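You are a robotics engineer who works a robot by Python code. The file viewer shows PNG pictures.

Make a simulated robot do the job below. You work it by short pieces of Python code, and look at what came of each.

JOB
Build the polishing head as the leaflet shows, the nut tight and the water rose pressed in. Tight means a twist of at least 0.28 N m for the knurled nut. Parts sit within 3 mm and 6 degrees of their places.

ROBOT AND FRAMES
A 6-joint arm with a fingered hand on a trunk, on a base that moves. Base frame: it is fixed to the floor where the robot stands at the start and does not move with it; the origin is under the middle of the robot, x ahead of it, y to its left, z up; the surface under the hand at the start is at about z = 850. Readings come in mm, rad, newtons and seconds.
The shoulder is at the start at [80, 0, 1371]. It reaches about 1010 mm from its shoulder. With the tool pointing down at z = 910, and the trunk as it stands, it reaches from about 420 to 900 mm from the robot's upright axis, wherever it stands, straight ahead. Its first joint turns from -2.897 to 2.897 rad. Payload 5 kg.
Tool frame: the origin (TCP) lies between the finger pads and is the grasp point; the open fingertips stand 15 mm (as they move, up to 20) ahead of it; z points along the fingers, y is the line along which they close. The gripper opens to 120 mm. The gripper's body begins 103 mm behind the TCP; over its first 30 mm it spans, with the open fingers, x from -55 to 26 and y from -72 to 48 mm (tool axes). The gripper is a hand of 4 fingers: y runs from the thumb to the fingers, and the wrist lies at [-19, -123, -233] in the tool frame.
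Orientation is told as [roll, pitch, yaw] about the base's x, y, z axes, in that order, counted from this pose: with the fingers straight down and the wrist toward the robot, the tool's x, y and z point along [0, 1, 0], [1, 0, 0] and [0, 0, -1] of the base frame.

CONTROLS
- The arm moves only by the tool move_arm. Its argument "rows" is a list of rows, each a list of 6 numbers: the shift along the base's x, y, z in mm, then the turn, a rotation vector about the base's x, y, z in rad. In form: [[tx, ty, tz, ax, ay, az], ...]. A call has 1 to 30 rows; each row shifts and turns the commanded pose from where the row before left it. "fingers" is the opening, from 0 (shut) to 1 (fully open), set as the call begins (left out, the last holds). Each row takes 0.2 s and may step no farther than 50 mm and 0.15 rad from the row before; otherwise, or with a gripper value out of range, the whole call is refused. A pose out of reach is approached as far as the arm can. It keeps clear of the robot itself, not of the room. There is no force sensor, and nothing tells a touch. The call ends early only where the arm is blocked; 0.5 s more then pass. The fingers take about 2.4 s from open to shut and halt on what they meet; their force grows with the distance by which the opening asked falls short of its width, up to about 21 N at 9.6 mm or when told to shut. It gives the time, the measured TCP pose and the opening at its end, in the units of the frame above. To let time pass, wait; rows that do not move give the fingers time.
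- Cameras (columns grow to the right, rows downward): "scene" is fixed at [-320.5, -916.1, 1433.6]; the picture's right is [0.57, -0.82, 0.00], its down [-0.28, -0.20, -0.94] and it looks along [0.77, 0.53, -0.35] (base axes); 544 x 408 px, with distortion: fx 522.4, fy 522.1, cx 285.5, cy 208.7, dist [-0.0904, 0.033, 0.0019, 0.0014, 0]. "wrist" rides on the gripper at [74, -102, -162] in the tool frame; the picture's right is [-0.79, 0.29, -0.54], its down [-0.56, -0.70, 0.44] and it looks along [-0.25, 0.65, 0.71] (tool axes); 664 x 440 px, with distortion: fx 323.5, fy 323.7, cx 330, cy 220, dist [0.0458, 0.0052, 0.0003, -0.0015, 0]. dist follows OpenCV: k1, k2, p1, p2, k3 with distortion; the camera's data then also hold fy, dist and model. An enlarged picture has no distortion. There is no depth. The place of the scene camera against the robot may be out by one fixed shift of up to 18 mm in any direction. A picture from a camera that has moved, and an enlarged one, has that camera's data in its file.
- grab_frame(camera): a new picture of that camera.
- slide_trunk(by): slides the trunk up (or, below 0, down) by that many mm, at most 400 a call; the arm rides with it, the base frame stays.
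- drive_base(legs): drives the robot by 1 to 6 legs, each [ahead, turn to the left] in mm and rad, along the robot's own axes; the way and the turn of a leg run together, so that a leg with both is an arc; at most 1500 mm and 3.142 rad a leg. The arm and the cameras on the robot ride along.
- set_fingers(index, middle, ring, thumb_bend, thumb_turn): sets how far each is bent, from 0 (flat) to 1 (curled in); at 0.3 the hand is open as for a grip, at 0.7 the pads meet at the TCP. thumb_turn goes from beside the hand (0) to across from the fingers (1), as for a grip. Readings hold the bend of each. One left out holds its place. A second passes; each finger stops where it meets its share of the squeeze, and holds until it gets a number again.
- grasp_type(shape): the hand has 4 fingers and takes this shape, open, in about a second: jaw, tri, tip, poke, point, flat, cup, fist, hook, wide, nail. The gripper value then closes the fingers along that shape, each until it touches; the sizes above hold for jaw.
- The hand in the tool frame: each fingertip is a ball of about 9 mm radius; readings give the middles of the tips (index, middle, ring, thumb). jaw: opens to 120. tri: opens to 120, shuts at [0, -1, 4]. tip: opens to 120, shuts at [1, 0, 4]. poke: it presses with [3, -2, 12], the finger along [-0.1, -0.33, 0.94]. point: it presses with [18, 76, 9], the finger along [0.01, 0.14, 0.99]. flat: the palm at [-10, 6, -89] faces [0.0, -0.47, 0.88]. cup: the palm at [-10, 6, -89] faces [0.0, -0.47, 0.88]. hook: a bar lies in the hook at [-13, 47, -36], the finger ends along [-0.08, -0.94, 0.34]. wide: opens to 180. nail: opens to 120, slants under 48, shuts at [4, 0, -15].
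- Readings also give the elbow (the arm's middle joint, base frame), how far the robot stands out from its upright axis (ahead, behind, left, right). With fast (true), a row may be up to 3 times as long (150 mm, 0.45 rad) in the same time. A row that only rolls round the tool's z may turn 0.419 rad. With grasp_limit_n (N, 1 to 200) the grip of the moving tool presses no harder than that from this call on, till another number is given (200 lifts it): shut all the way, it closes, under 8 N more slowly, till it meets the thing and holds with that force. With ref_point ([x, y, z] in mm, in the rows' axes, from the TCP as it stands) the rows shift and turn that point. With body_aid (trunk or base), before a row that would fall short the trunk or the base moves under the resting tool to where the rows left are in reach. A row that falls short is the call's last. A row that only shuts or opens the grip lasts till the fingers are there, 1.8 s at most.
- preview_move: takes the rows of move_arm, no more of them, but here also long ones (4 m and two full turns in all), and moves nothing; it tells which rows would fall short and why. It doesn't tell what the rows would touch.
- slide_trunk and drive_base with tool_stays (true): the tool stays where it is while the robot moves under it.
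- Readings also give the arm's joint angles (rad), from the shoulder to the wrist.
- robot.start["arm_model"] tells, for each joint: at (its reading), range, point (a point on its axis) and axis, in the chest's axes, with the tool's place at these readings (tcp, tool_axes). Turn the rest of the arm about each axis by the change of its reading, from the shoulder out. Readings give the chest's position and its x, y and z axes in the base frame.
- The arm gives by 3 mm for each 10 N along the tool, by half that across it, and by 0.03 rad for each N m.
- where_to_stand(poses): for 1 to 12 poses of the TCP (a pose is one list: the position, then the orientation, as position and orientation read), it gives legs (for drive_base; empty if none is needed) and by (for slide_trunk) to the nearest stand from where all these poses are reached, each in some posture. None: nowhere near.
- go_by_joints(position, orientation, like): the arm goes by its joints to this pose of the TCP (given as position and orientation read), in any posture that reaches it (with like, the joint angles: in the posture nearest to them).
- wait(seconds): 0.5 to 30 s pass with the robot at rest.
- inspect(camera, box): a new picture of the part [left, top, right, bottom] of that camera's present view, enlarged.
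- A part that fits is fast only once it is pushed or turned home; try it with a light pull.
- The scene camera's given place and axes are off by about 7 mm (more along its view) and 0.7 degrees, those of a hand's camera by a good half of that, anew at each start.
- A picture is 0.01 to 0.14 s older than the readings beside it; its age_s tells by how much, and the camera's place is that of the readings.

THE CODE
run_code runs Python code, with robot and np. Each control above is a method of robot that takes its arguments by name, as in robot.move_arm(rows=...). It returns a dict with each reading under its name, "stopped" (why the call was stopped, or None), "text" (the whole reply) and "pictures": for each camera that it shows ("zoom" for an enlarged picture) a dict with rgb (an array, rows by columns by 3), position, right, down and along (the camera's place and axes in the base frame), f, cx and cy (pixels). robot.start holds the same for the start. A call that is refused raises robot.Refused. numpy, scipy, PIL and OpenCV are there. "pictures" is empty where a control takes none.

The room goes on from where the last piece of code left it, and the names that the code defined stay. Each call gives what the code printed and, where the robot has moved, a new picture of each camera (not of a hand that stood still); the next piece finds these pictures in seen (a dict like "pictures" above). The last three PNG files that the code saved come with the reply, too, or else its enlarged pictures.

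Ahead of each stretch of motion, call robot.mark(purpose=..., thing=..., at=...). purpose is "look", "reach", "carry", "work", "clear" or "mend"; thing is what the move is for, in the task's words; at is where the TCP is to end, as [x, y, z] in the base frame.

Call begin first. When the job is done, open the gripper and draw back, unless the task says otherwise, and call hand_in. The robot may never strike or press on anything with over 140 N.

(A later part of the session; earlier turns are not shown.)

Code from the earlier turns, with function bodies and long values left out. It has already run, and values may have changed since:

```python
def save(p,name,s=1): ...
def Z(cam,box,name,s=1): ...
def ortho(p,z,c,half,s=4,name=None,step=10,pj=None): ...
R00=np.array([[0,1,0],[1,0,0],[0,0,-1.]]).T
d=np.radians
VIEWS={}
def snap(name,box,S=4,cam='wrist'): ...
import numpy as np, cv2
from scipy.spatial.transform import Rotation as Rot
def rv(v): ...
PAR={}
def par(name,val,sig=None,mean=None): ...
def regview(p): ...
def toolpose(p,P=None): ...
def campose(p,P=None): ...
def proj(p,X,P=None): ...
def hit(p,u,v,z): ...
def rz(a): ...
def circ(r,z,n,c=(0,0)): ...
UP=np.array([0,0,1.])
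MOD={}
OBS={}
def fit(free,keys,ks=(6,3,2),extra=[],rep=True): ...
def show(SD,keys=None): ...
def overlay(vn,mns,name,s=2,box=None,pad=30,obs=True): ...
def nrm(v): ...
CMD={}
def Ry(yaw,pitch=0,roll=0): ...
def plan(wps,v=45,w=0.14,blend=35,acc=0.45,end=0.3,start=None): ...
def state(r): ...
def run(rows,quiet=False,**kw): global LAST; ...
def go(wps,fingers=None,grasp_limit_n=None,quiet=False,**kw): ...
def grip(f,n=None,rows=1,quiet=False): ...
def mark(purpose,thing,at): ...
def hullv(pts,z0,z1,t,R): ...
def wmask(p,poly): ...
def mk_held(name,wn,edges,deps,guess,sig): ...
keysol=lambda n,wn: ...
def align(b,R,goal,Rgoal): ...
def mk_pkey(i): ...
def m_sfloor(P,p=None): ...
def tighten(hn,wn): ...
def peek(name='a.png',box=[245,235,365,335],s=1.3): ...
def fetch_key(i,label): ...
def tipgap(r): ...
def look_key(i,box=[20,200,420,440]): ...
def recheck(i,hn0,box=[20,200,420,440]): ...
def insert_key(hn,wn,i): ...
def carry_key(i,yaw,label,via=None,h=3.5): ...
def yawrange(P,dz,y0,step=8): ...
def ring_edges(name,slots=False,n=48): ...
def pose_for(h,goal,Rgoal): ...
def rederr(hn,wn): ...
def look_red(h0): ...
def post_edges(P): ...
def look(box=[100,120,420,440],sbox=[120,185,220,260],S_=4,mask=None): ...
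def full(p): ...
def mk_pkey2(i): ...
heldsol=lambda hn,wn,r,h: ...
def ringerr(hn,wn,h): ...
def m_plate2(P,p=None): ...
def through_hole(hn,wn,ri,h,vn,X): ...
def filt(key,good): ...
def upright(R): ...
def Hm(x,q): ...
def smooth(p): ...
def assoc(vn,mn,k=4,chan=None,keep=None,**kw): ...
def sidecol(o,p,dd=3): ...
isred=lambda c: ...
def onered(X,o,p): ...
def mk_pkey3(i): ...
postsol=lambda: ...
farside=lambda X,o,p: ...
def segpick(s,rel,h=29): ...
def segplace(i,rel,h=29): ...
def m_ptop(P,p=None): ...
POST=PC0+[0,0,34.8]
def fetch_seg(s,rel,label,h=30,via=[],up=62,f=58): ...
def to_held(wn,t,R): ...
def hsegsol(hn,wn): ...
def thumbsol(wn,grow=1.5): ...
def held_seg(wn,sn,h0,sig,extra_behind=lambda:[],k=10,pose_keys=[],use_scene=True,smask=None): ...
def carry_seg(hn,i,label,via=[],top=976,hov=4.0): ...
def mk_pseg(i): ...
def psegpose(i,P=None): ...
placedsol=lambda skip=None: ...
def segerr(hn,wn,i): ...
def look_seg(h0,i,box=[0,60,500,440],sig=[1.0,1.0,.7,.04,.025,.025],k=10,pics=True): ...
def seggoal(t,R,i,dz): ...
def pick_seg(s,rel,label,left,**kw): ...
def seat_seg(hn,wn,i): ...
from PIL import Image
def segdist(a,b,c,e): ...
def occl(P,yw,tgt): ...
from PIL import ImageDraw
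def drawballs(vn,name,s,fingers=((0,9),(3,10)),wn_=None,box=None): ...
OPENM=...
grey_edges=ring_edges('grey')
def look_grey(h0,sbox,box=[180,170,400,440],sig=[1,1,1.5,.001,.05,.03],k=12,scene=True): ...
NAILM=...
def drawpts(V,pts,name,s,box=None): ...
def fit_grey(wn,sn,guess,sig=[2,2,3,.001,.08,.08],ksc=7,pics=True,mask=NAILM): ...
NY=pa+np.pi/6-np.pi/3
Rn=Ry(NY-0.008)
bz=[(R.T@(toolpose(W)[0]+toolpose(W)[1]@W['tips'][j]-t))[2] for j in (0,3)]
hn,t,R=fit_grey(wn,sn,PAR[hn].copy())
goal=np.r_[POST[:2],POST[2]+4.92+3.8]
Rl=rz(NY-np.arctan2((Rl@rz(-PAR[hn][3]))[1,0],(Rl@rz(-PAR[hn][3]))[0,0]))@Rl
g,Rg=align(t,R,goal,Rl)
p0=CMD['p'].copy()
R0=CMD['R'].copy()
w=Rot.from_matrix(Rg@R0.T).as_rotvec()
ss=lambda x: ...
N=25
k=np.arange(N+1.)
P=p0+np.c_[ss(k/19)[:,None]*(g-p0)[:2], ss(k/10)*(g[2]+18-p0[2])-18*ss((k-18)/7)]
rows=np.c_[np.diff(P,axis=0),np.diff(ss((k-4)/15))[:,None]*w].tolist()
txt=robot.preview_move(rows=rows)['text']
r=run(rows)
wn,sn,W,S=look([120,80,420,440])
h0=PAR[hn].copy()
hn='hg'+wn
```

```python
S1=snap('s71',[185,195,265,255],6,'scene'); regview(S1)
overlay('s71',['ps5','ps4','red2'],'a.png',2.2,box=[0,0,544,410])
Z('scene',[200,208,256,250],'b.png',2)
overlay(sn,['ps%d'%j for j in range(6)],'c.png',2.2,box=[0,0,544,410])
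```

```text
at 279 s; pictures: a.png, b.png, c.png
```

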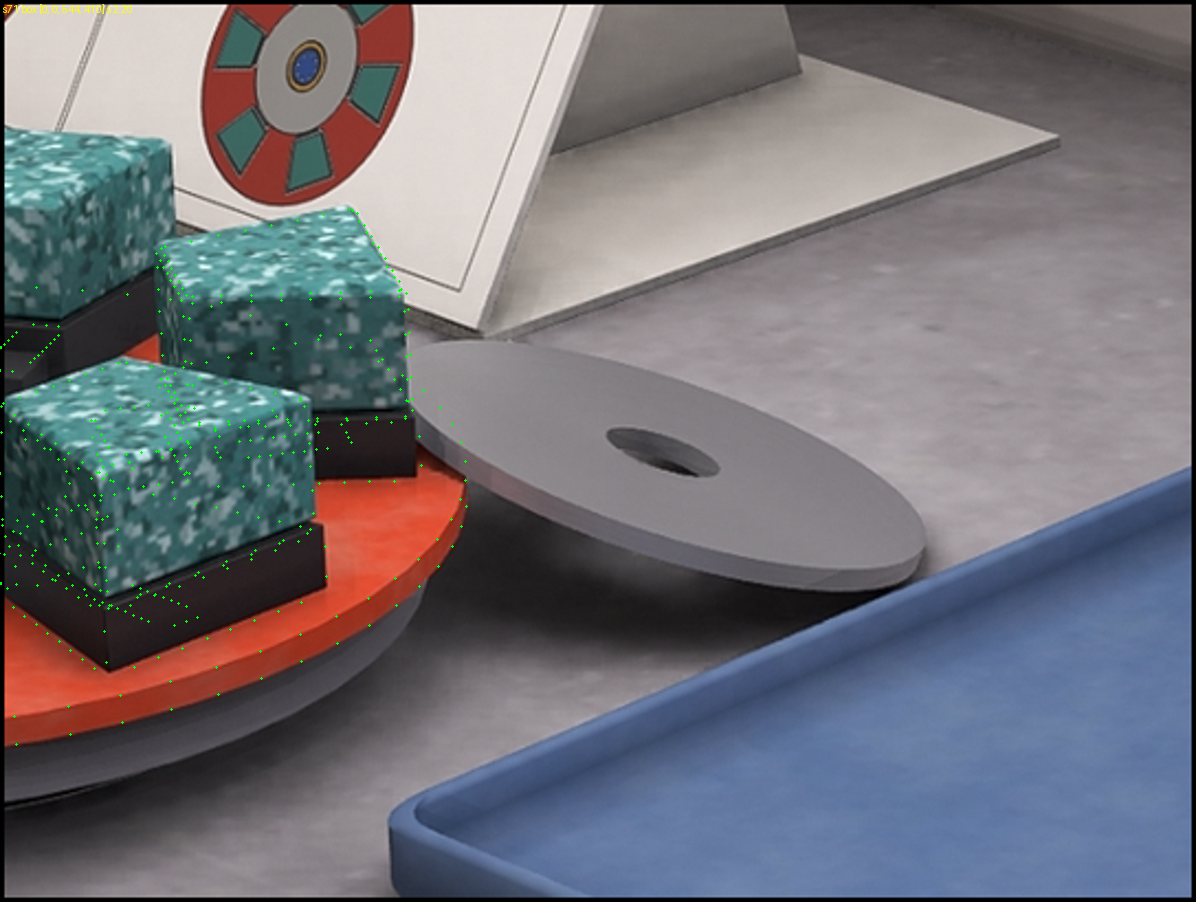

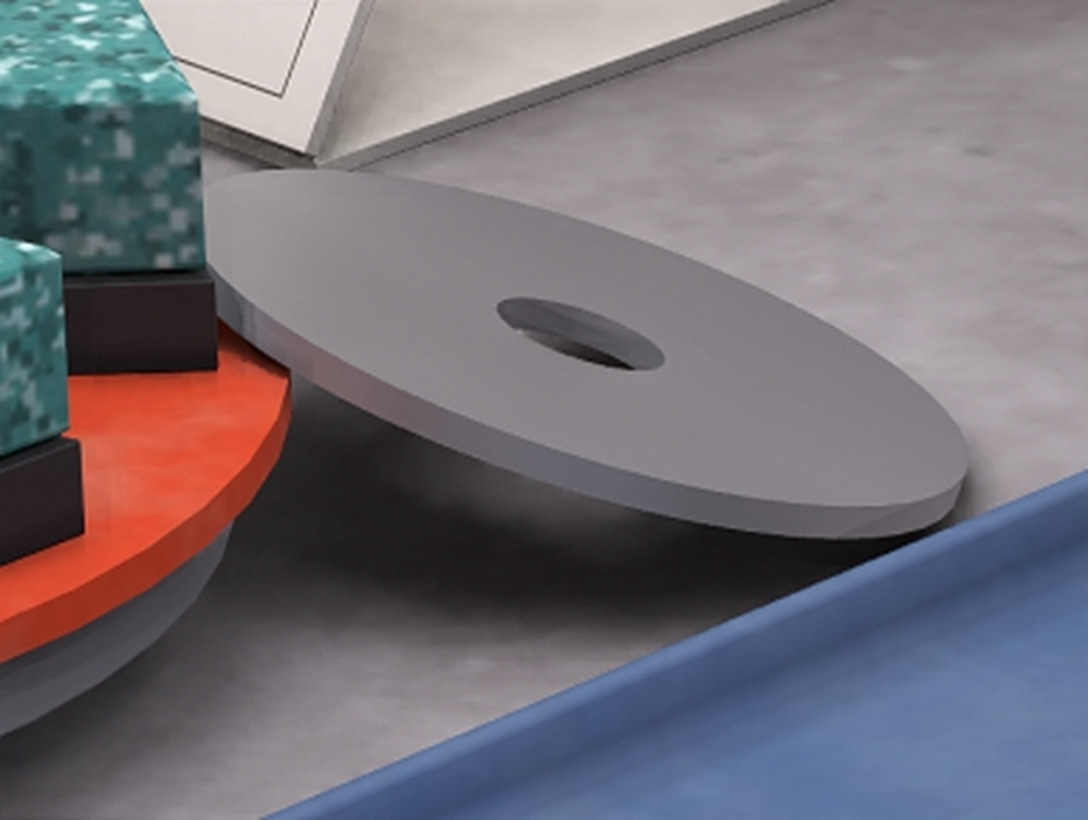

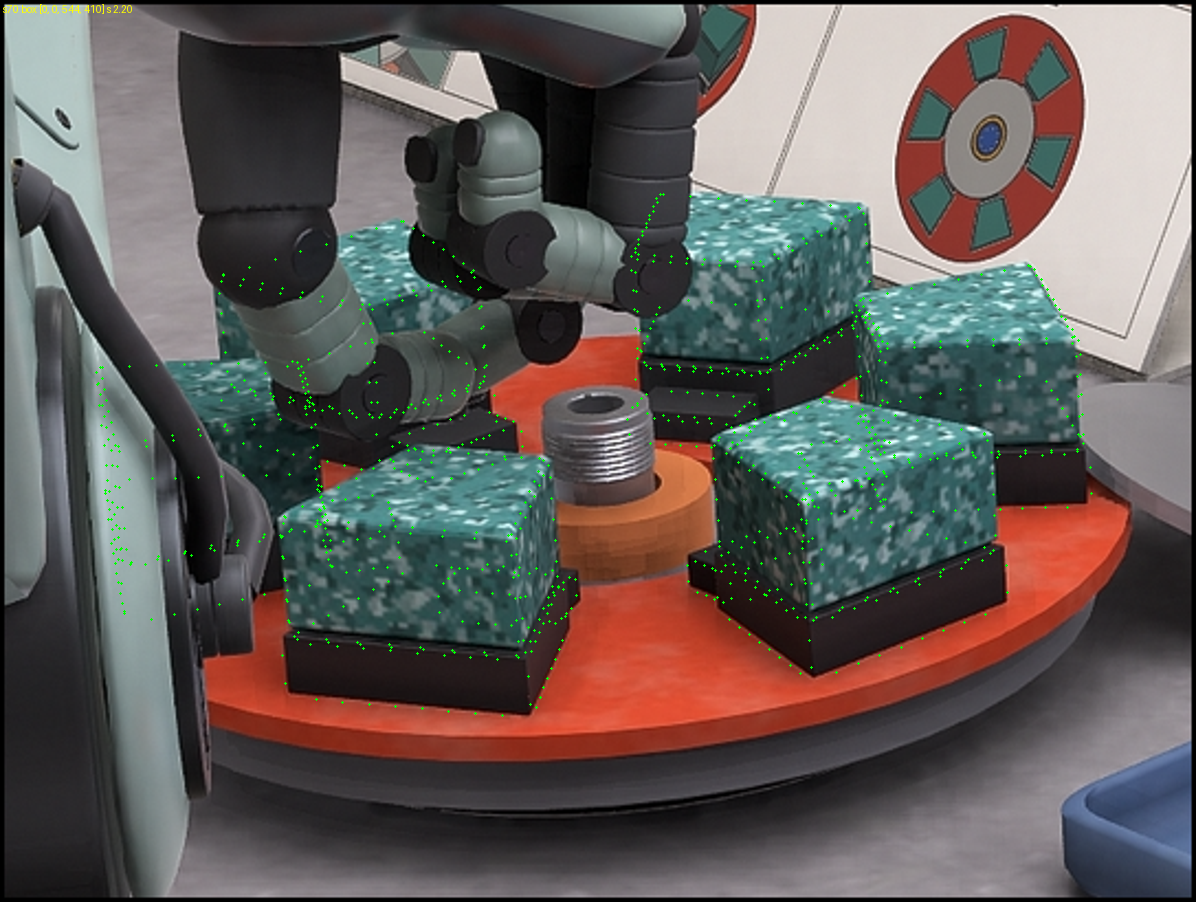

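```python
def greyt(P,p=None):
    q=P['greyt']; return grey_edges(P).out(q[:3],rv([q[3],q[4],0]))
S1=snap('s72',[185,195,265,255],6,'scene'); regview(S1)
c0=hit(S1,664/2.2,452/2.2,872.); print(c0,PAR['red_d'],PAR['red2'])
a=nrm((c0-POST)[:2]); w=0.3*np.array([-a[1],a[0]])
par('greyt',[*c0,*w],[10,10,3,.2,.2]); MOD['greyt']=(greyt,['greyt','grey_d'])
assoc('s72','greyt',k=8,sig=0.6,solids=placedsol); SD=fit(['greyt'],[('s72','greyt')],ks=(0,6,4,3,2)); show(SD)
def rep():
    q=PAR['greyt']; R=rv([q[3],q[4],0]); th=np.linspace(0,2*np.pi,720); B=q[:3]+np.c_[58.9*np.cos(th),58.9*np.sin(th),0*th-4.92]@R.T
    RR=np.c_[POST[0]+PAR['red_d'][0]*np.cos(th),POST[1]+PAR['red_d'][0]*np.sin(th),0*th+885.4]; L=(RR-q[:3])@R; m=np.hypot(L[:,0],L[:,1])<58.9
    print('lowest',B[np.argmin(B[:,2])],'highest',B[np.argmax(B[:,2])],'red rim over underside',(L[m,2]+4.92).max() if m.any() else None,'tilt',np.degrees(np.arccos(R[2,2])),'azim',np.degrees(np.arctan2(R[1,2],R[0,2])),'min r',np.hypot(*(B-POST)[:,:2].T).min())
rep(); overlay('s72',['greyt'],'a.png',2.2,pad=60)
ortho(S1,866,[690,-30],70,5,'b.png',pj=proj)
```

```text
[714.288   10.7506 872.    ] [120.8148  39.9394   5.8145  84.9919  27.5668   9.5941] [575.6606 103.7354 885.6098   0.4364   0.0008  -0.0005]
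('s72', 'greyt') 86 med 0.10; 
  greyt [710.475    7.6632 874.1429   0.2052   0.2913] +- [1.935 1.691 1.051 0.001 0.001]
lowest [754.2666 -23.0417 848.985 ] highest [664.0255  40.5556 890.0788] red rim over underside 0.005164050418605903 tilt 20.416681859819935 azim -35.168075925083464 min r 108.23243975600452
at 281 s; pictures: a.png, b.png
```

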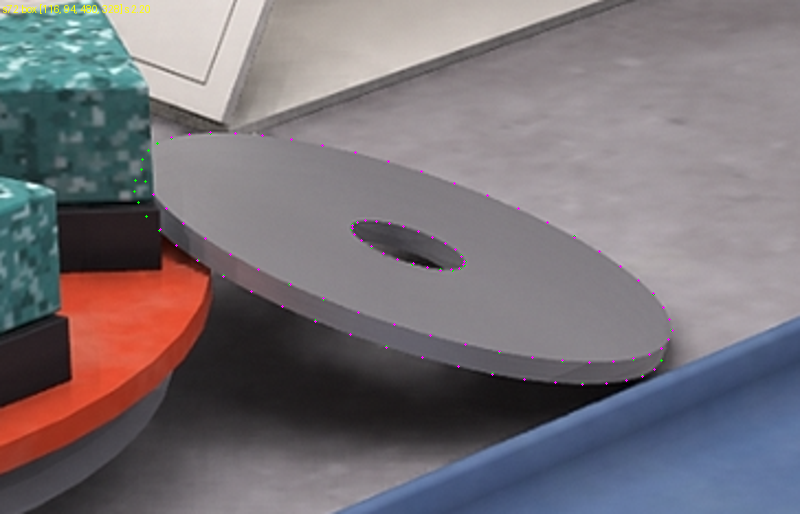

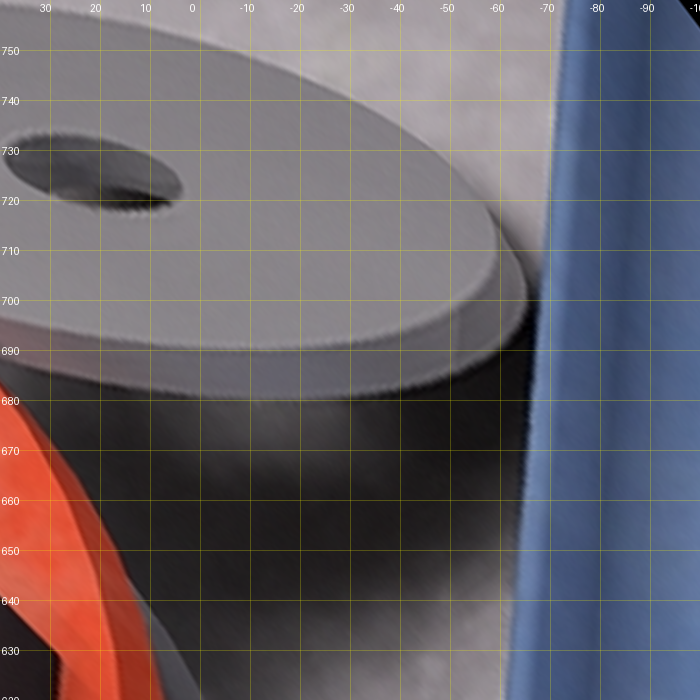

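```python
old=PAR['greyt'].copy(); S1=snap('s73',[185,195,265,255],6,'scene'); regview(S1); assoc('s73','greyt',k=3,sig=0.6,solids=placedsol); fit(['greyt'],[('s73','greyt')],ks=(0,2)); print('moved',PAR['greyt']-old)
q=PAR['greyt']; Rd=rv([q[3],q[4],0]); nd=Rd[:,2]; Cd=q[:3]+0.5*np.array([-0.77,-0.53,0.35])*1.5
Rg=Rd@Ry(d(45)); G=Cd+34*nd-[2.7,0,0]; p0=CMD['p'].copy()
rows=plan([p0+[0,0,42],(G+48*nd+[-8,5,4],Rg),G],v=36,end=0.25,blend=24)
txt=robot.preview_move(rows=rows[:30])['text']; print(len(rows),txt); assert txt.startswith('every')
print(robot.preview_move(rows=plan([p0+[0,0,42],(G+48*nd,Rg),G-34*nd],v=45,end=0.5))['text'])
mark('mend','grey clamp disc',G-34*nd); r=run(rows)
r=robot.grasp_type(shape='tip'); state(r); LAST=r
wn,sn,W,S=look([150,150,400,440],[185,185,265,245]); W['masks']=[wmask(W,OPENM)]
W['tips']=np.array([[0.5,68.3,3.6],[-12.1,-4.2,-55.5],[-33,-8,-66],[-0.2,-69.7,2.0]])
overlay(wn,['greyt','ps5','red2'],'a.png',0.8,box=[0,0,*W['rgb'].shape[1::-1]]); overlay(sn,['greyt'],'b.png',2,box=[0,0,544,410])
```

```text
('s73', 'greyt') 86 med 0.11; 
moved [-0.0181 -0.0202  0.008  -0.     -0.    ]
12 every row is in reach
fingertips at the last pose, as now bent (base frame): [[722.0, 4.0, 923.0], [744.0, -23.0, 967.0], [759.0, -42.0, 968.0], [717.0, -8.0, 924.0]]
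every row is in reach
fingertips at the last pose, as now bent (base frame): [[712.0, 11.0, 891.0], [734.0, -16.0, 935.0], [749.0, -35.0, 936.0], [707.0, -1.0, 892.0]]
t 286.3 tcp [721.6  -1.1 906.9] cmd [716.9   0.4 906.3] ori [0.348 0.058 0.807] cmd [0.352 0.06  0.796] gap 0.0 chest z 1455.7 stopped None
   tips [[7.6, 4.2, -14.3], [-10.9, -3.1, -67.2], [-33.5, -5.9, -76.9], [1.7, -7.9, -16.9]] q [-0.264, 0.501, 0.0, 1.21, 0.604, -1.419, -0.555]
t 287.2 tcp [721.8  -1.2 906.7] cmd [716.9   0.4 906.3] ori [0.351 0.06  0.805] cmd [0.352 0.06  0.796] gap 109.7 chest z 1455.7 stopped None
   tips [[0.9, 66.0, 3.7], [-12.4, -4.6, -55.9], [-32.8, -8.0, -66.0], [-0.2, -68.0, 2.9]] q [-0.264, 0.501, 0.0, 1.21, 0.604, -1.419, -0.555]
w71 (1151, 998, 3) cam in tool [  77.142  -103.3591 -159.7347] [-0.7875  0.2873 -0.5452 -0.5615 -0.6993  0.4425 -0.2541  0.6546  0.712 ]
at 287 s; pictures: scene, wrist, a.png, b.png
```

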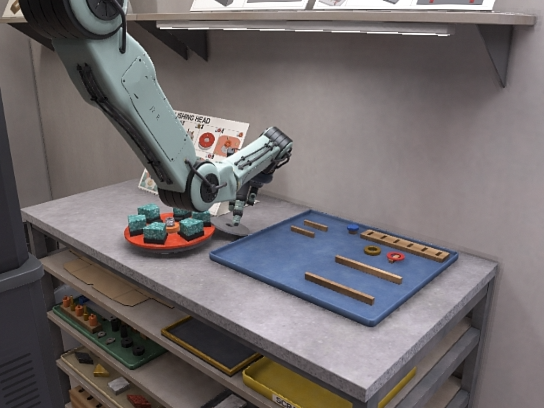

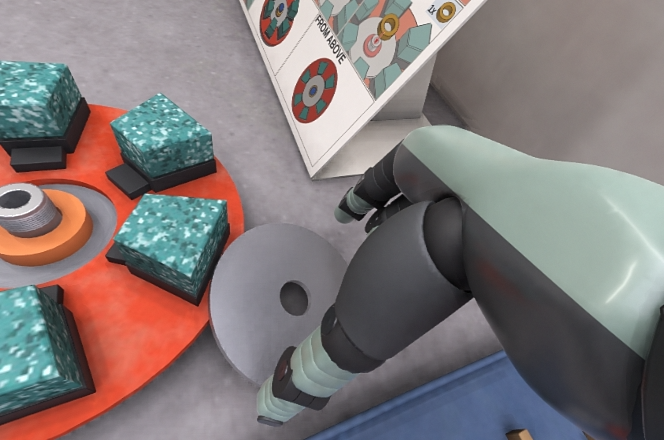

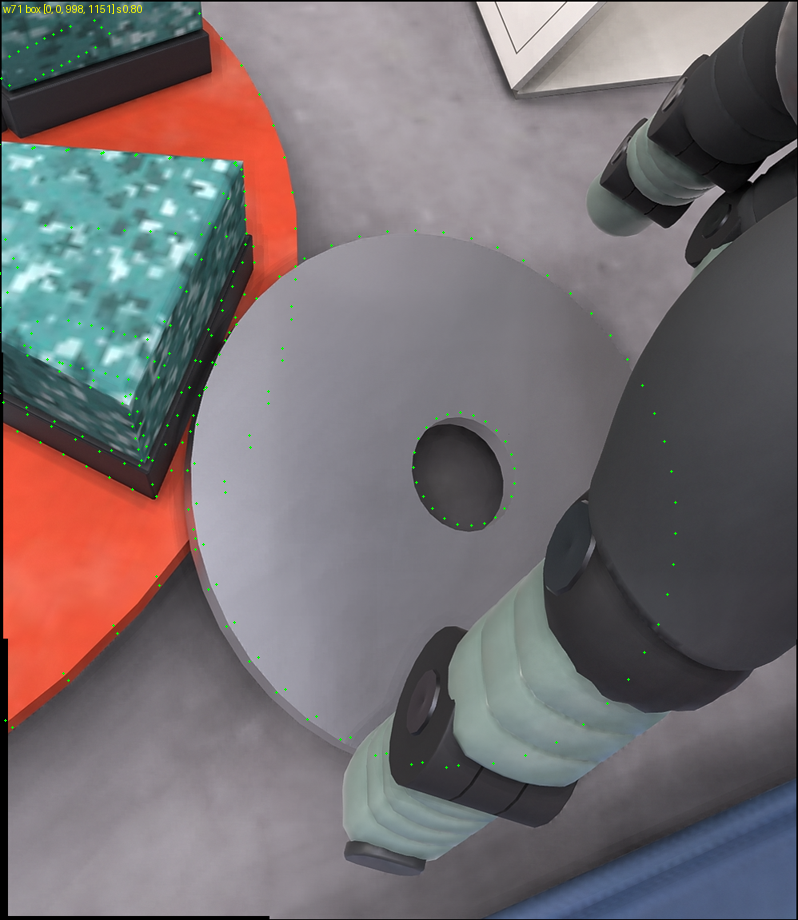

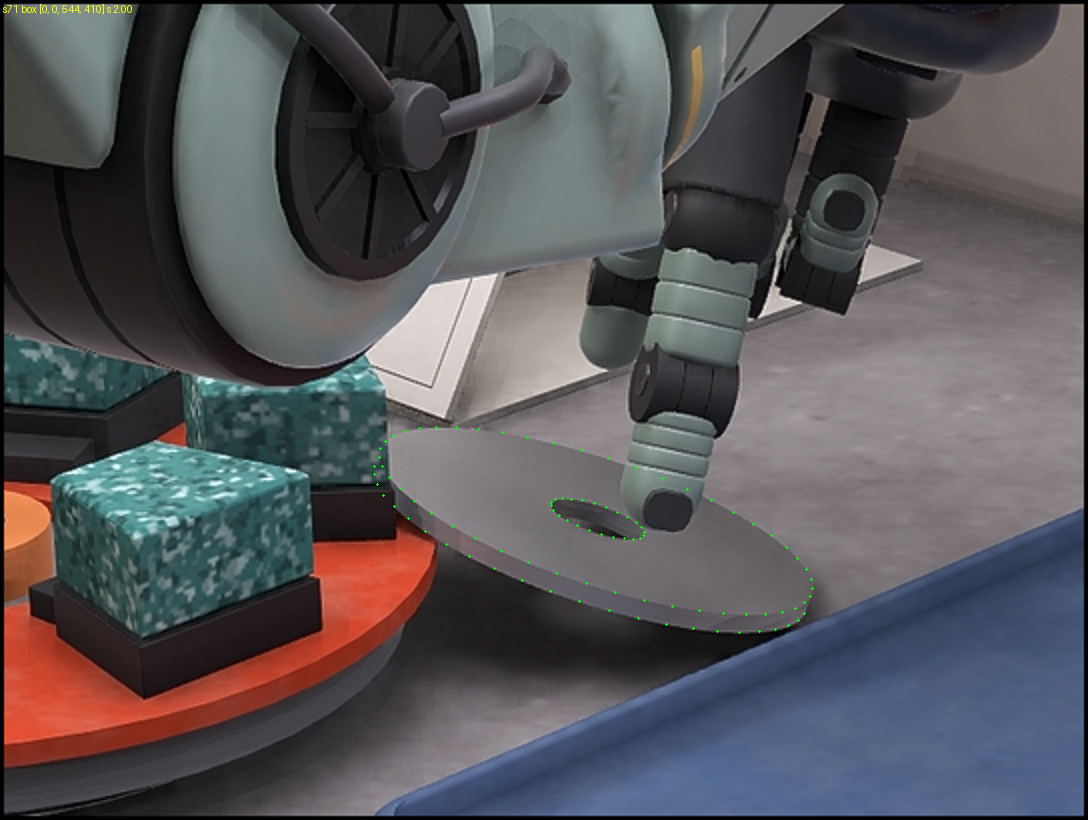

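```python
for k_ in [k for k in OBS if k[1]=='greyt']: OBS.pop(k_)
assoc(wn,'greyt',k=10,sil=True,sig=0.8,solids=placedsol); assoc('s73','greyt',k=3,sig=0.6,solids=placedsol)
gs=lambda:[hullv(circ(59,0,24)[0][:,:2],-5,0.3,PAR['greyt'][:3],rv([*PAR['greyt'][3:],0]))]
assoc(wn,'red2',k=8,tags=['otop'],chan='rg',solids=lambda:placedsol()+gs(),sig=0.8,keep=onered,thr=5)
SD=fit(['v_'+wn,'greyt'],[(wn,'greyt'),('s73','greyt'),(wn,'red2')],ks=(0,6,4,2)); show(SD); rep()
q=PAR['greyt']; Rd=rv([q[3],q[4],0]); nd=Rd[:,2]
T,Rt=toolpose(W); e=Rt.T@(q[:3]-T); print('T',T,'T-cmd',T-CMD['p'],'disc in tool',e,'normal in tool',Rt.T@nd)
overlay(wn,['greyt','red2'],'a.png',0.8,box=[0,0,*W['rgb'].shape[1::-1]])
drawballs(wn,'b.png',3,fingers=((0,8.7),(3,10)),box=[700,190,870,330]); drawballs(wn,'c.png',2.5,fingers=((0,8.7),(3,10)),box=[400,900,630,1120])
```

```text
('w71', 'greyt') 56 med 0.12; ('s73', 'greyt') 85 med 0.11; ('w71', 'red2') 8 med 0.27; 
  v_w71 [-0.0617  0.3842 -0.252   0.      0.     -0.    ] +- [0.088 0.146 0.157 0.    0.    0.   ]
  greyt [709.4781   6.762  874.6829   0.2048   0.2915] +- [0.089 0.126 0.065 0.001 0.001]
lowest [753.2674 -23.9507 849.5305] highest [663.0289  39.6577 890.6129] red rim over underside -0.39183738804033563 tilt 20.410765494441208 azim -35.08609995719942 min r 107.94649864292377
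T [720.2581  -0.0379 906.1081] T-cmd [ 3.3832 -0.4529 -0.1696] disc in tool [ 0.9645 -0.7784 33.8889] normal in tool [-0.0032 -0.0001 -1.    ]
at 287 s; pictures: a.png, b.png, c.png
```

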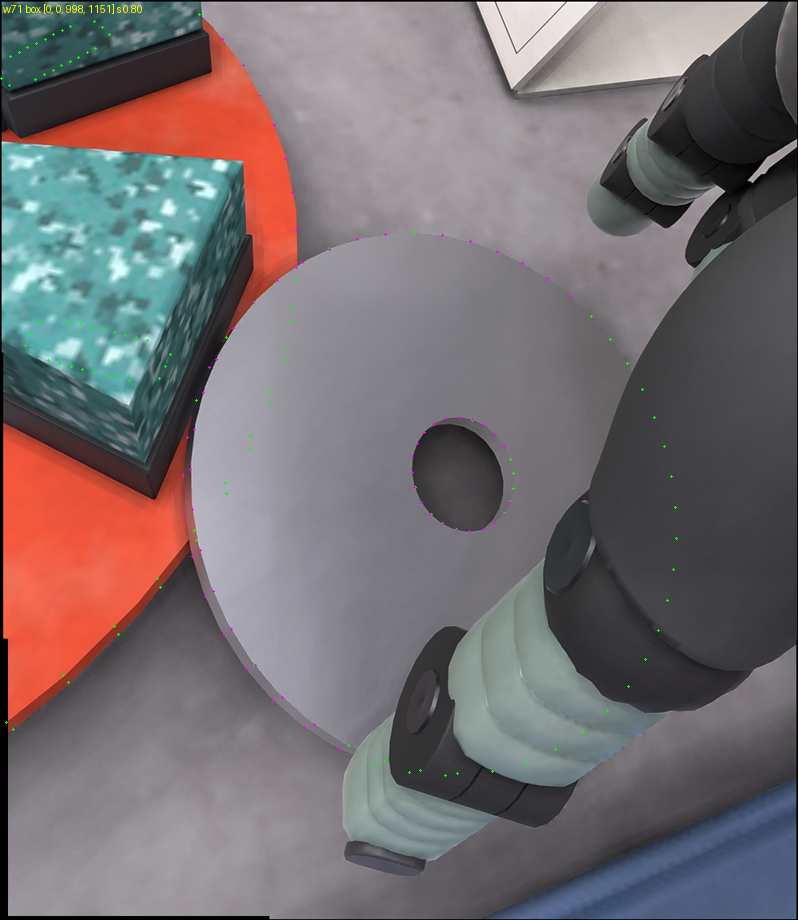

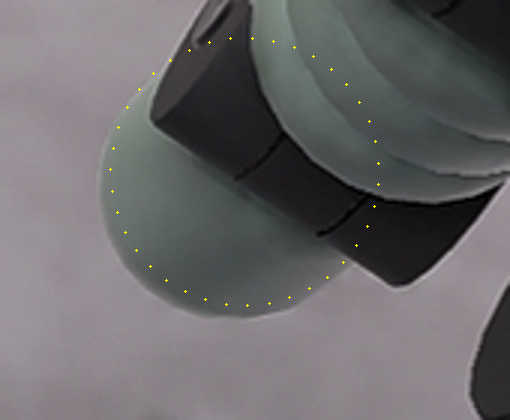

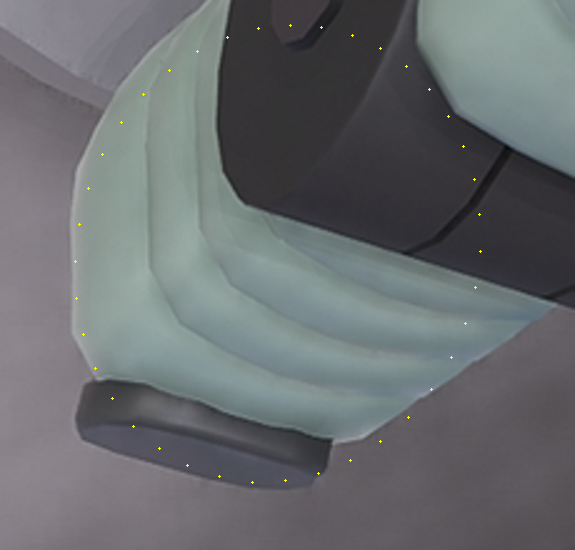

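```python
g=CMD['p']+Rt@(e-np.array([0.0,-0.1,-0.7])); print(g)
mark('mend','grey clamp disc',g); r=go([g+14*nd,g],fingers=1.0,v=9,blend=3,acc=0.45,end=0.3)
r=run([[0]*6]*11,fingers=0,grasp_limit_n=200); print(r['bend'])
wn,sn,W,S=look([150,150,400,440],[185,185,265,245])
hn,t,R=fit_grey(wn,sn,to_held(wn,q[:3].copy(),Rd@Ry(d(45))@R00.T),sig=[2,2,1.5,.001,.04,.04],mask=OPENM,ksc=4)
```

```text
[705.9658   7.4256 874.19  ]
t 288.8 tcp [708.5   7.1 873.8] cmd [706.    7.4 874.2] ori [0.349 0.057 0.805] cmd [0.352 0.06  0.796] gap 115.2 chest z 1455.7 stopped None
   tips [[1.2, 69.4, 3.4], [-12.4, -4.6, -55.9], [-32.9, -8.8, -65.3], [0.8, -70.1, 2.2]] q [-0.279, 0.471, 0.0, 1.164, 0.609, -1.347, -0.585]
t 291.2 tcp [708.6   5.8 876.7] cmd [706.    7.4 874.2] ori [0.348 0.054 0.809] cmd [0.352 0.06  0.796] gap 111.0 chest z 1455.8 stopped None
   tips [[1.7, 66.6, 4.3], [-11.2, -3.0, -69.4], [-34.5, -5.0, -79.4], [-0.1, -63.9, 3.7]] q [-0.278, 0.473, 0.0, 1.166, 0.613, -1.353, -0.59]
[0.31, 1.0, 1.0, 0.37, 0.98]
w72 (1151, 998, 3) cam in tool [  74.0188 -101.1863 -160.5793] [-0.7894  0.287  -0.5427 -0.5592 -0.701   0.4427 -0.2534  0.6529  0.7138]
('w72', 'hgw72') 51 med 0.16; ('s72', 'hgw72') 52 med 0.11; 
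  hgw72 [ 1.6067 -0.9368 -1.2033 -0.0126 -0.0088  0.0409] +- [0.082 0.036 0.141 0.001 0.001 0.001]
  v_w72 [ 0.0295  0.2081  0.3758  0.      0.     -0.    ] +- [0.422 0.372 0.249 0.    0.    0.   ]
centre [710.1799   7.1967 874.8791] tilt deg [17.3757 -9.3993] T-cmd [ 2.8186 -1.0067  2.2236]
balls in disc frame [[65.0, 3.5, -0.4], [-65.4, 0.0, -5.2]]
at 291 s; pictures: scene, wrist, a.png, b.png
```

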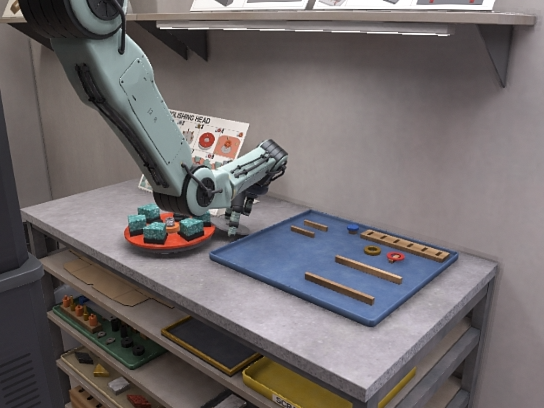

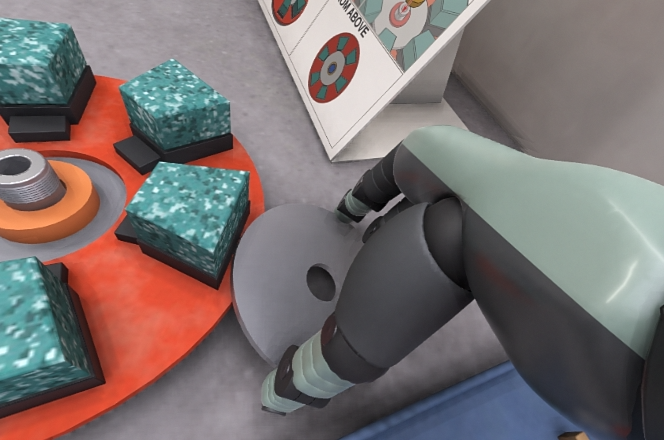

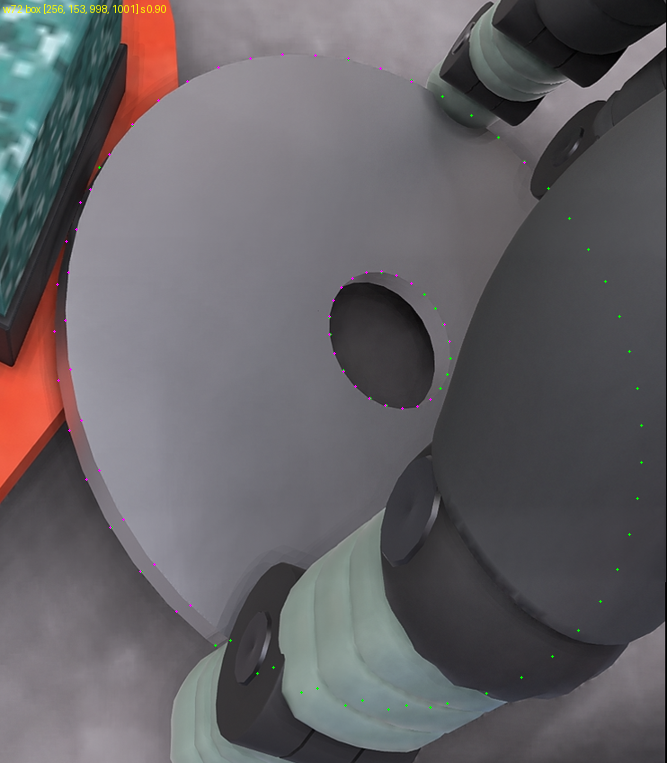

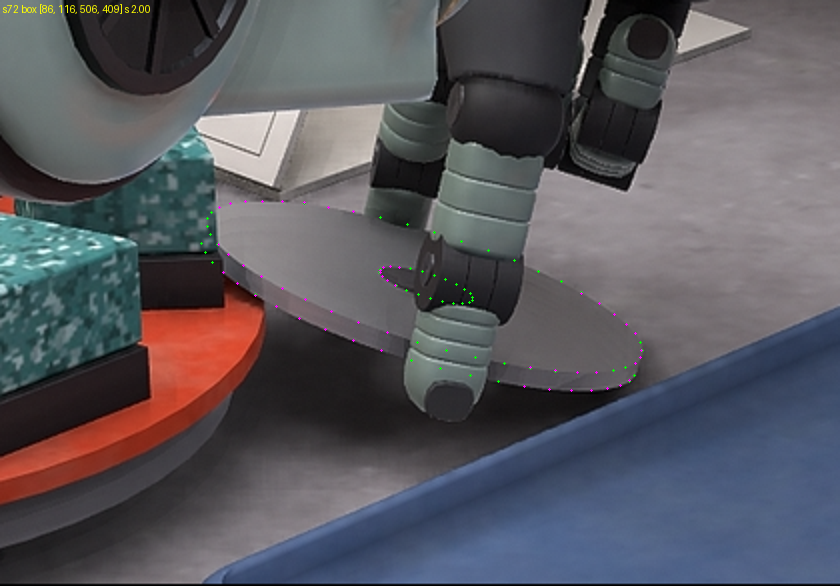

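```python
t0=t.copy(); r=go([CMD['p']+3.5*nd],v=2,acc=0.5,end=0.6); print(r['bend'])
wn,sn,W,S=look([150,150,400,440],[185,185,265,245])
hn,t,R=fit_grey(wn,sn,PAR[hn].copy(),sig=[2,2,2,.001,.04,.04],mask=OPENM,ksc=4); print('disc moved',t-t0)
```

```text
t 292.3 tcp [711.1   2.  882.9] cmd [707.    6.7 877.5] ori [0.345 0.04  0.802] cmd [0.352 0.06  0.796] gap 104.1 chest z 1456.5 stopped None
   tips [[1.4, 48.6, 8.6], [-11.2, -3.0, -69.4], [-34.5, -5.0, -79.4], [1.0, -50.0, 5.2]] q [-0.271, 0.469, 0.0, 1.187, 0.618, -1.356, -0.585]
[0.41, 1.0, 1.0, 0.36, 0.99]
w73 (1151, 998, 3) cam in tool [  74.5751 -100.4999 -162.1573] [-0.79    0.2884 -0.541  -0.5589 -0.7014  0.4423 -0.2519  0.6518  0.7153]
('w73', 'hgw73') 9 med 0.49; ('s73', 'hgw73') 29 med 0.51; 
  hgw73 [ 1.9117 -1.0803 -1.7077 -0.0126  0.0002  0.0389] +- [0.306 0.082 0.369 0.001 0.003 0.003]
  v_w73 [-0.4262  0.387  -0.1946 -0.     -0.      0.    ] +- [0.443 0.406 0.343 0.    0.    0.   ]
centre [712.4668   4.1324 880.7432] tilt deg [ 17.0577 -10.364 ] T-cmd [ 3.9162 -3.6025  5.3226]
balls in disc frame [[46.9, 3.1, -5.1], [-51.8, 1.4, -5.5]]
disc moved [ 2.2868 -3.0643  5.8642]
at 292 s; pictures: scene, wrist, a.png, b.png
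```

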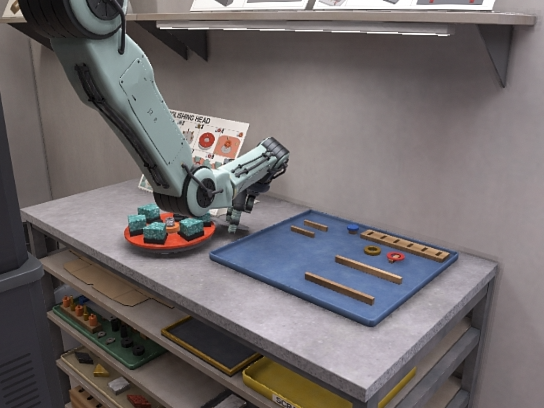

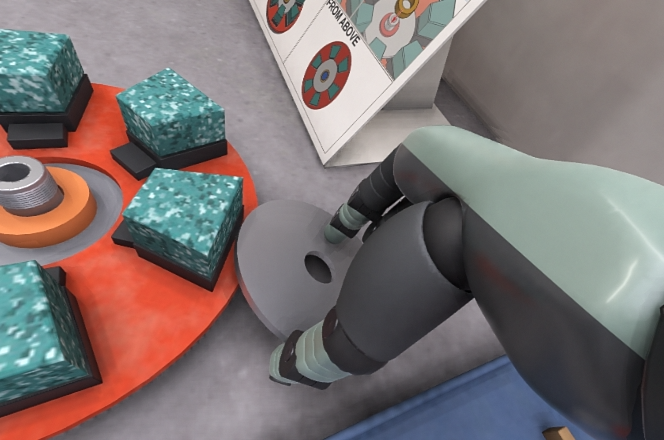

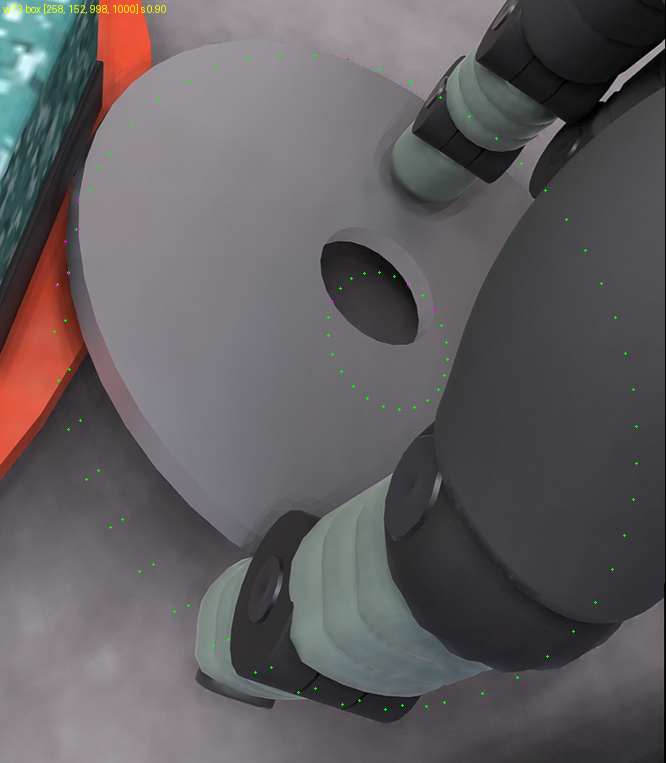

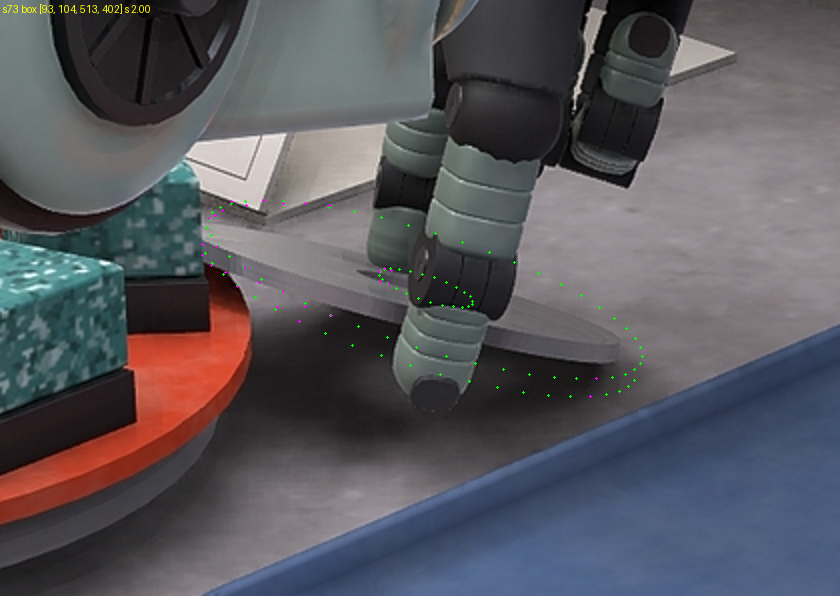

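```python
wn,sn,W,S=look([150,120,420,440],[185,185,265,245])
save(W,'a.png',0.8); save(S,'b.png',2); r=robot.preview_move(rows=[[0]*6]); print(r['text'])
```

```text
w74 (1270, 1077, 3) cam in tool [  74.5751 -100.4999 -162.1573] [-0.79    0.2884 -0.541  -0.5589 -0.7014  0.4423 -0.2519  0.6518  0.7153]
every row is in reach
fingertips at the last pose, as now bent (base frame): [[740.0, 43.0, 868.0], [734.0, -17.0, 939.0], [751.0, -36.0, 940.0], [673.0, -28.0, 876.0]]
at 292 s; pictures: scene, wrist, a.png, b.png
```

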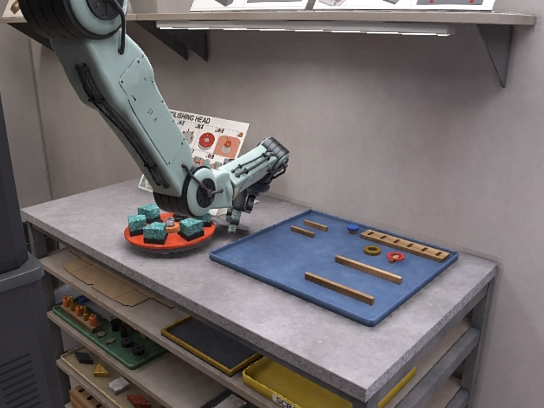

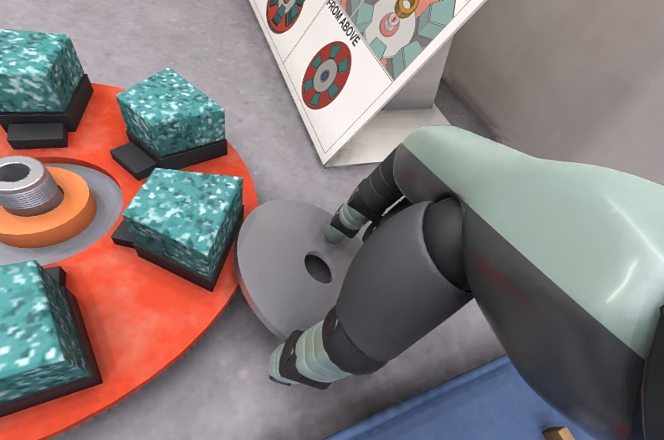

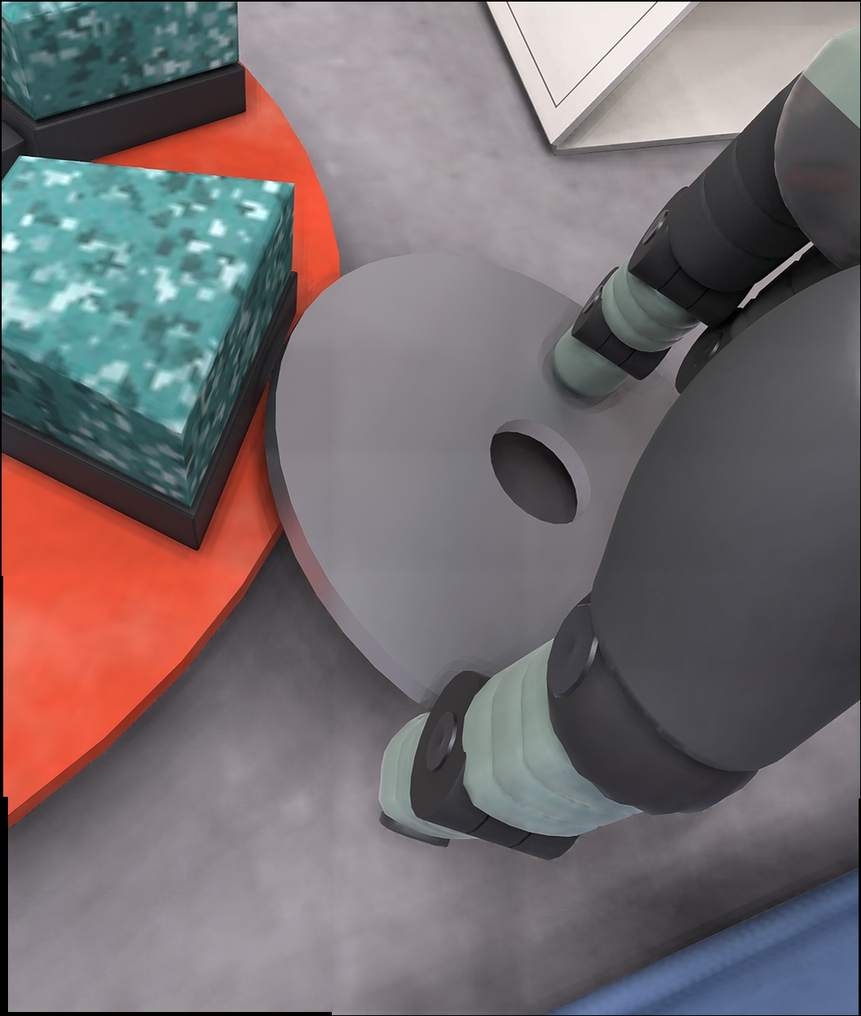

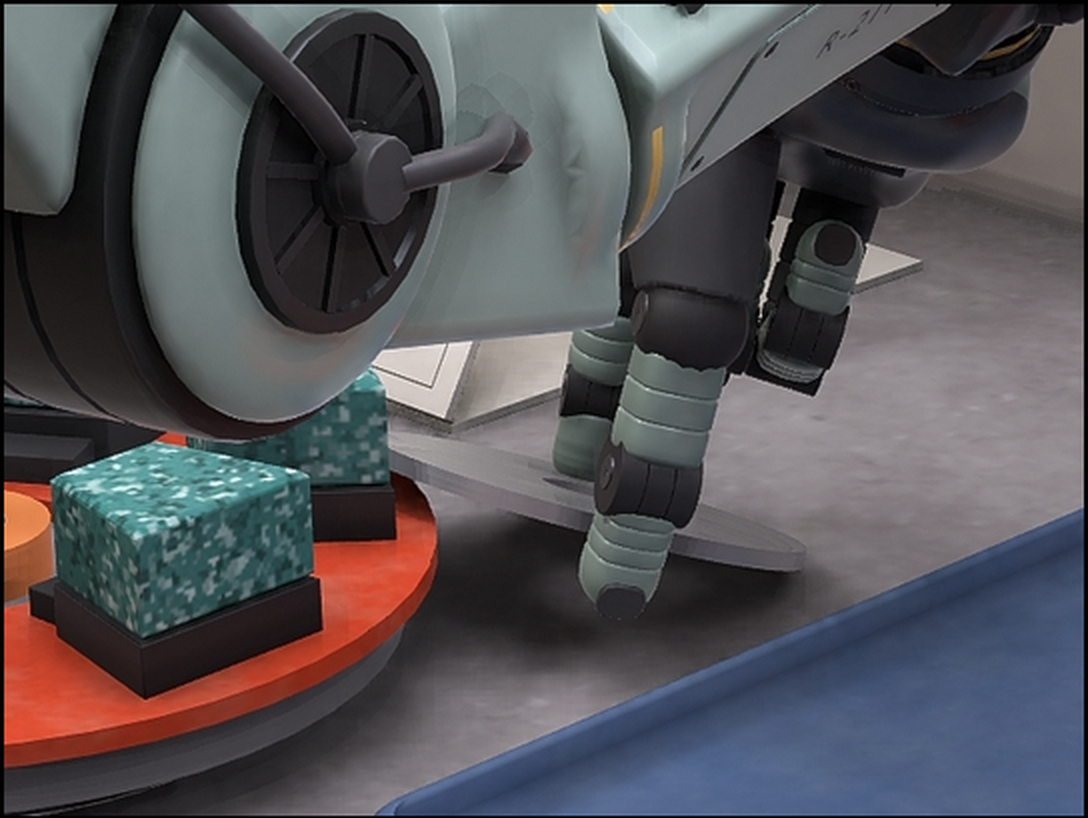

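```python
def cropv(vn,c,half,s):
    V=VIEWS[vn]; T,Rt=toolpose(V); u,v=proj(V,np.atleast_2d(T+Rt@np.array(c,float)))[0]; box=[int(u-half),int(v-half),int(u+half),int(v+half)]
    im=Image.fromarray(np.asarray(V['rgb']).astype('uint8')).crop(box).resize((int(2*half*s),)*2,Image.BICUBIC); dr=ImageDraw.Draw(im); tip=np.array(V['tips'][0],float)
    for sl,col in [(-15,(0,255,255)),(0,(0,255,0)),(15,(255,255,0)),(30,(255,0,255)),(45,(255,0,0))]:
        D=tip+21*np.array([0,-np.sin(d(sl)),-np.cos(d(sl))])+[9.3,0,0]
        for uu,vv in proj(V,np.atleast_2d(T+Rt@D)): uu=(uu+.5-box[0])*s; vv=(vv+.5-box[1])*s; dr.ellipse([uu-2,vv-2,uu+2,vv+2],fill=col)
    o,_=campose(V); c=T+Rt@tip; n=nrm(c-o); a=nrm(np.cross(n,UP)); b=np.cross(n,a); th=np.linspace(0,2*np.pi,40)[:,None]
    for uu,vv in proj(V,c+8.7*(np.cos(th)*a+np.sin(th)*b)): uu=(uu+.5-box[0])*s; vv=(vv+.5-box[1])*s; dr.ellipse([uu-1,vv-1,uu+1,vv+1],fill=(255,255,255))
    dr.text((4,4),vn+str(tip.tolist()),fill=(255,255,0)); return im
M=Image.new('RGB',(1500,1000))
for i,vn in enumerate(['w51','w52','w61','w72','w73']):
    tp=np.array(VIEWS[vn]['tips'][0]); M.paste(cropv(vn,tp+[0,-4,-16],125,2),((i%3)*500,(i//3)*500))
M.save('a.png')
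```

```text
at 292 s; pictures: a.png
```

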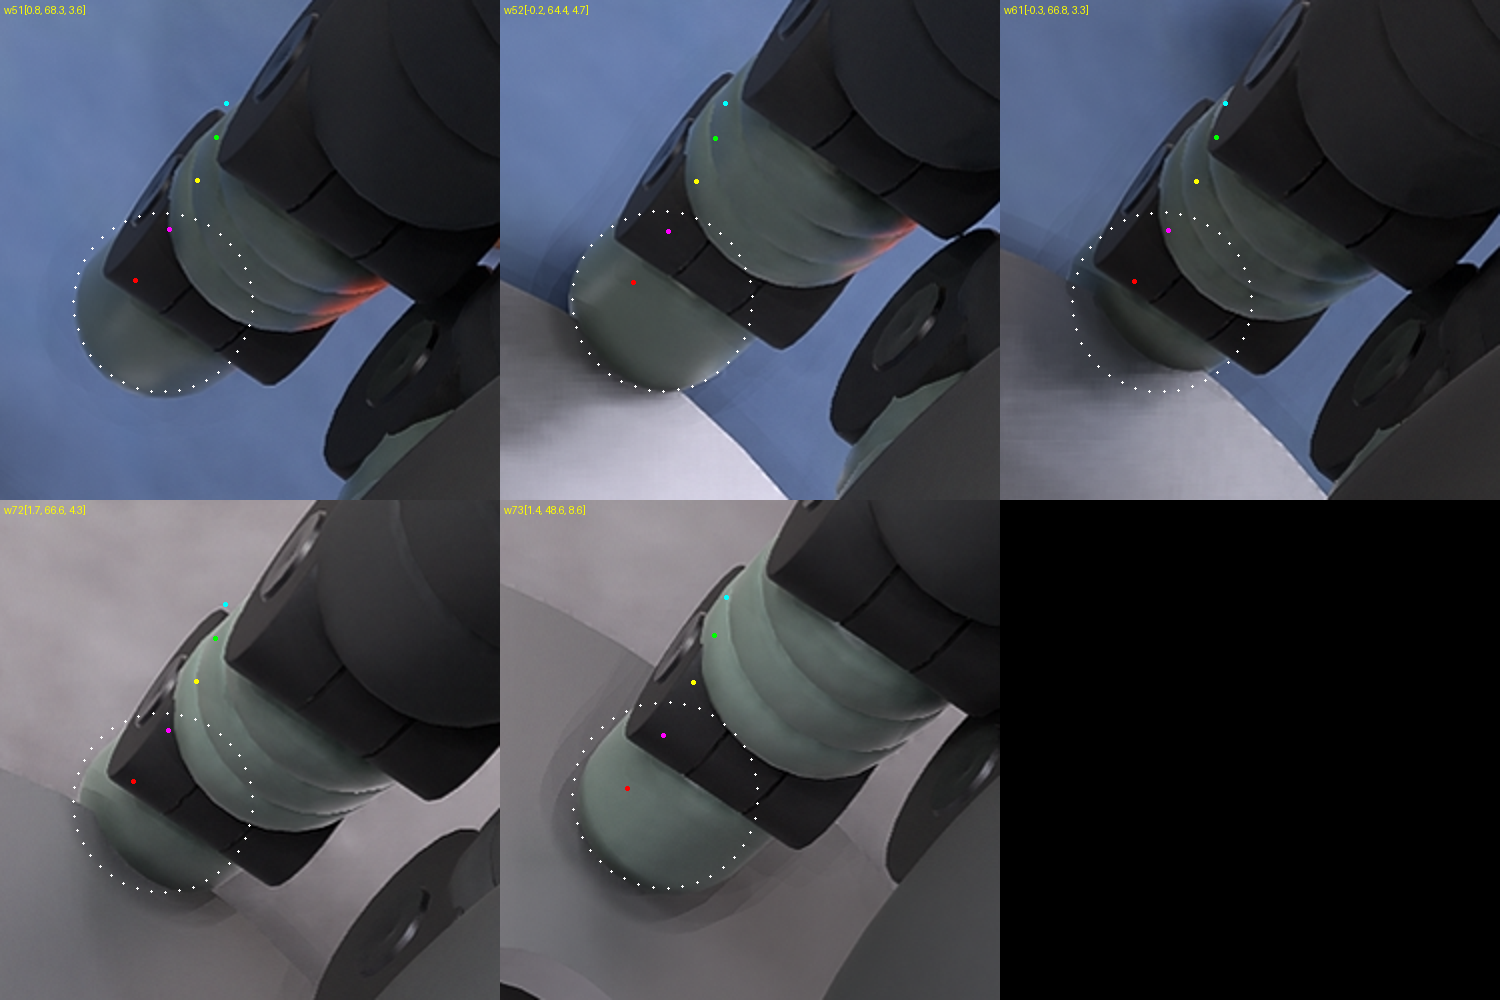

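```python
for k in ['hr17','hr18','hr19','hr20','how22']: print(k,PAR[k])
for k in ['w17','w18','w19','w20','w22']: print(k,np.array(VIEWS[k]['tips']).tolist())
M=Image.new('RGB',(1400,900))
M.paste(Image.fromarray(np.asarray(VIEWS['s17']['rgb']).astype('uint8')).crop([300,20,650,260]).resize((1050,720),Image.BICUBIC),(0,0)); M.save('a.png')
M=Image.fromarray(np.asarray(VIEWS['s45']['rgb']).astype('uint8')).crop([10,60,310,300]).resize((1200,960),Image.BICUBIC); M.save('b.png')
```

```text
hr17 [-80.9614   0.9204  -2.1189   0.1612   0.0092  -0.0094]
hr18 [-80.965    2.1173  -2.8715   0.1511   0.0098  -0.0159]
hr19 [-80.9844   2.17    -2.8412   0.1507   0.0109  -0.0157]
hr20 [-80.9748   2.2551  -2.9741   0.1504   0.0113  -0.0175]
how22 [-0.369  -0.1929 -2.3899  0.      0.0007  0.0133]
w17 [[11.1, 45.0, 5.0], [-10.4, 46.5, 5.4], [-32.3, -4.9, -77.7], [1.5, -49.3, 3.2]]
w18 [[11.1, 45.0, 5.0], [-10.4, 46.5, 5.4], [-32.3, -4.9, -77.7], [1.5, -49.3, 3.2]]
w19 [[11.1, 45.0, 5.0], [-10.4, 46.5, 5.4], [-32.3, -4.9, -77.7], [1.5, -49.3, 3.2]]
w20 [[11.1, 45.0, 5.0], [-10.4, 46.5, 5.4], [-32.3, -4.9, -77.7], [1.5, -49.3, 3.2]]
w22 [[10.7, 27.2, 4.7], [-10.9, 27.8, 5.2], [-33.4, -5.3, -78.1], [0.2, -31.4, 3.4]]
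at 292 s; pictures: a.png, b.png
```

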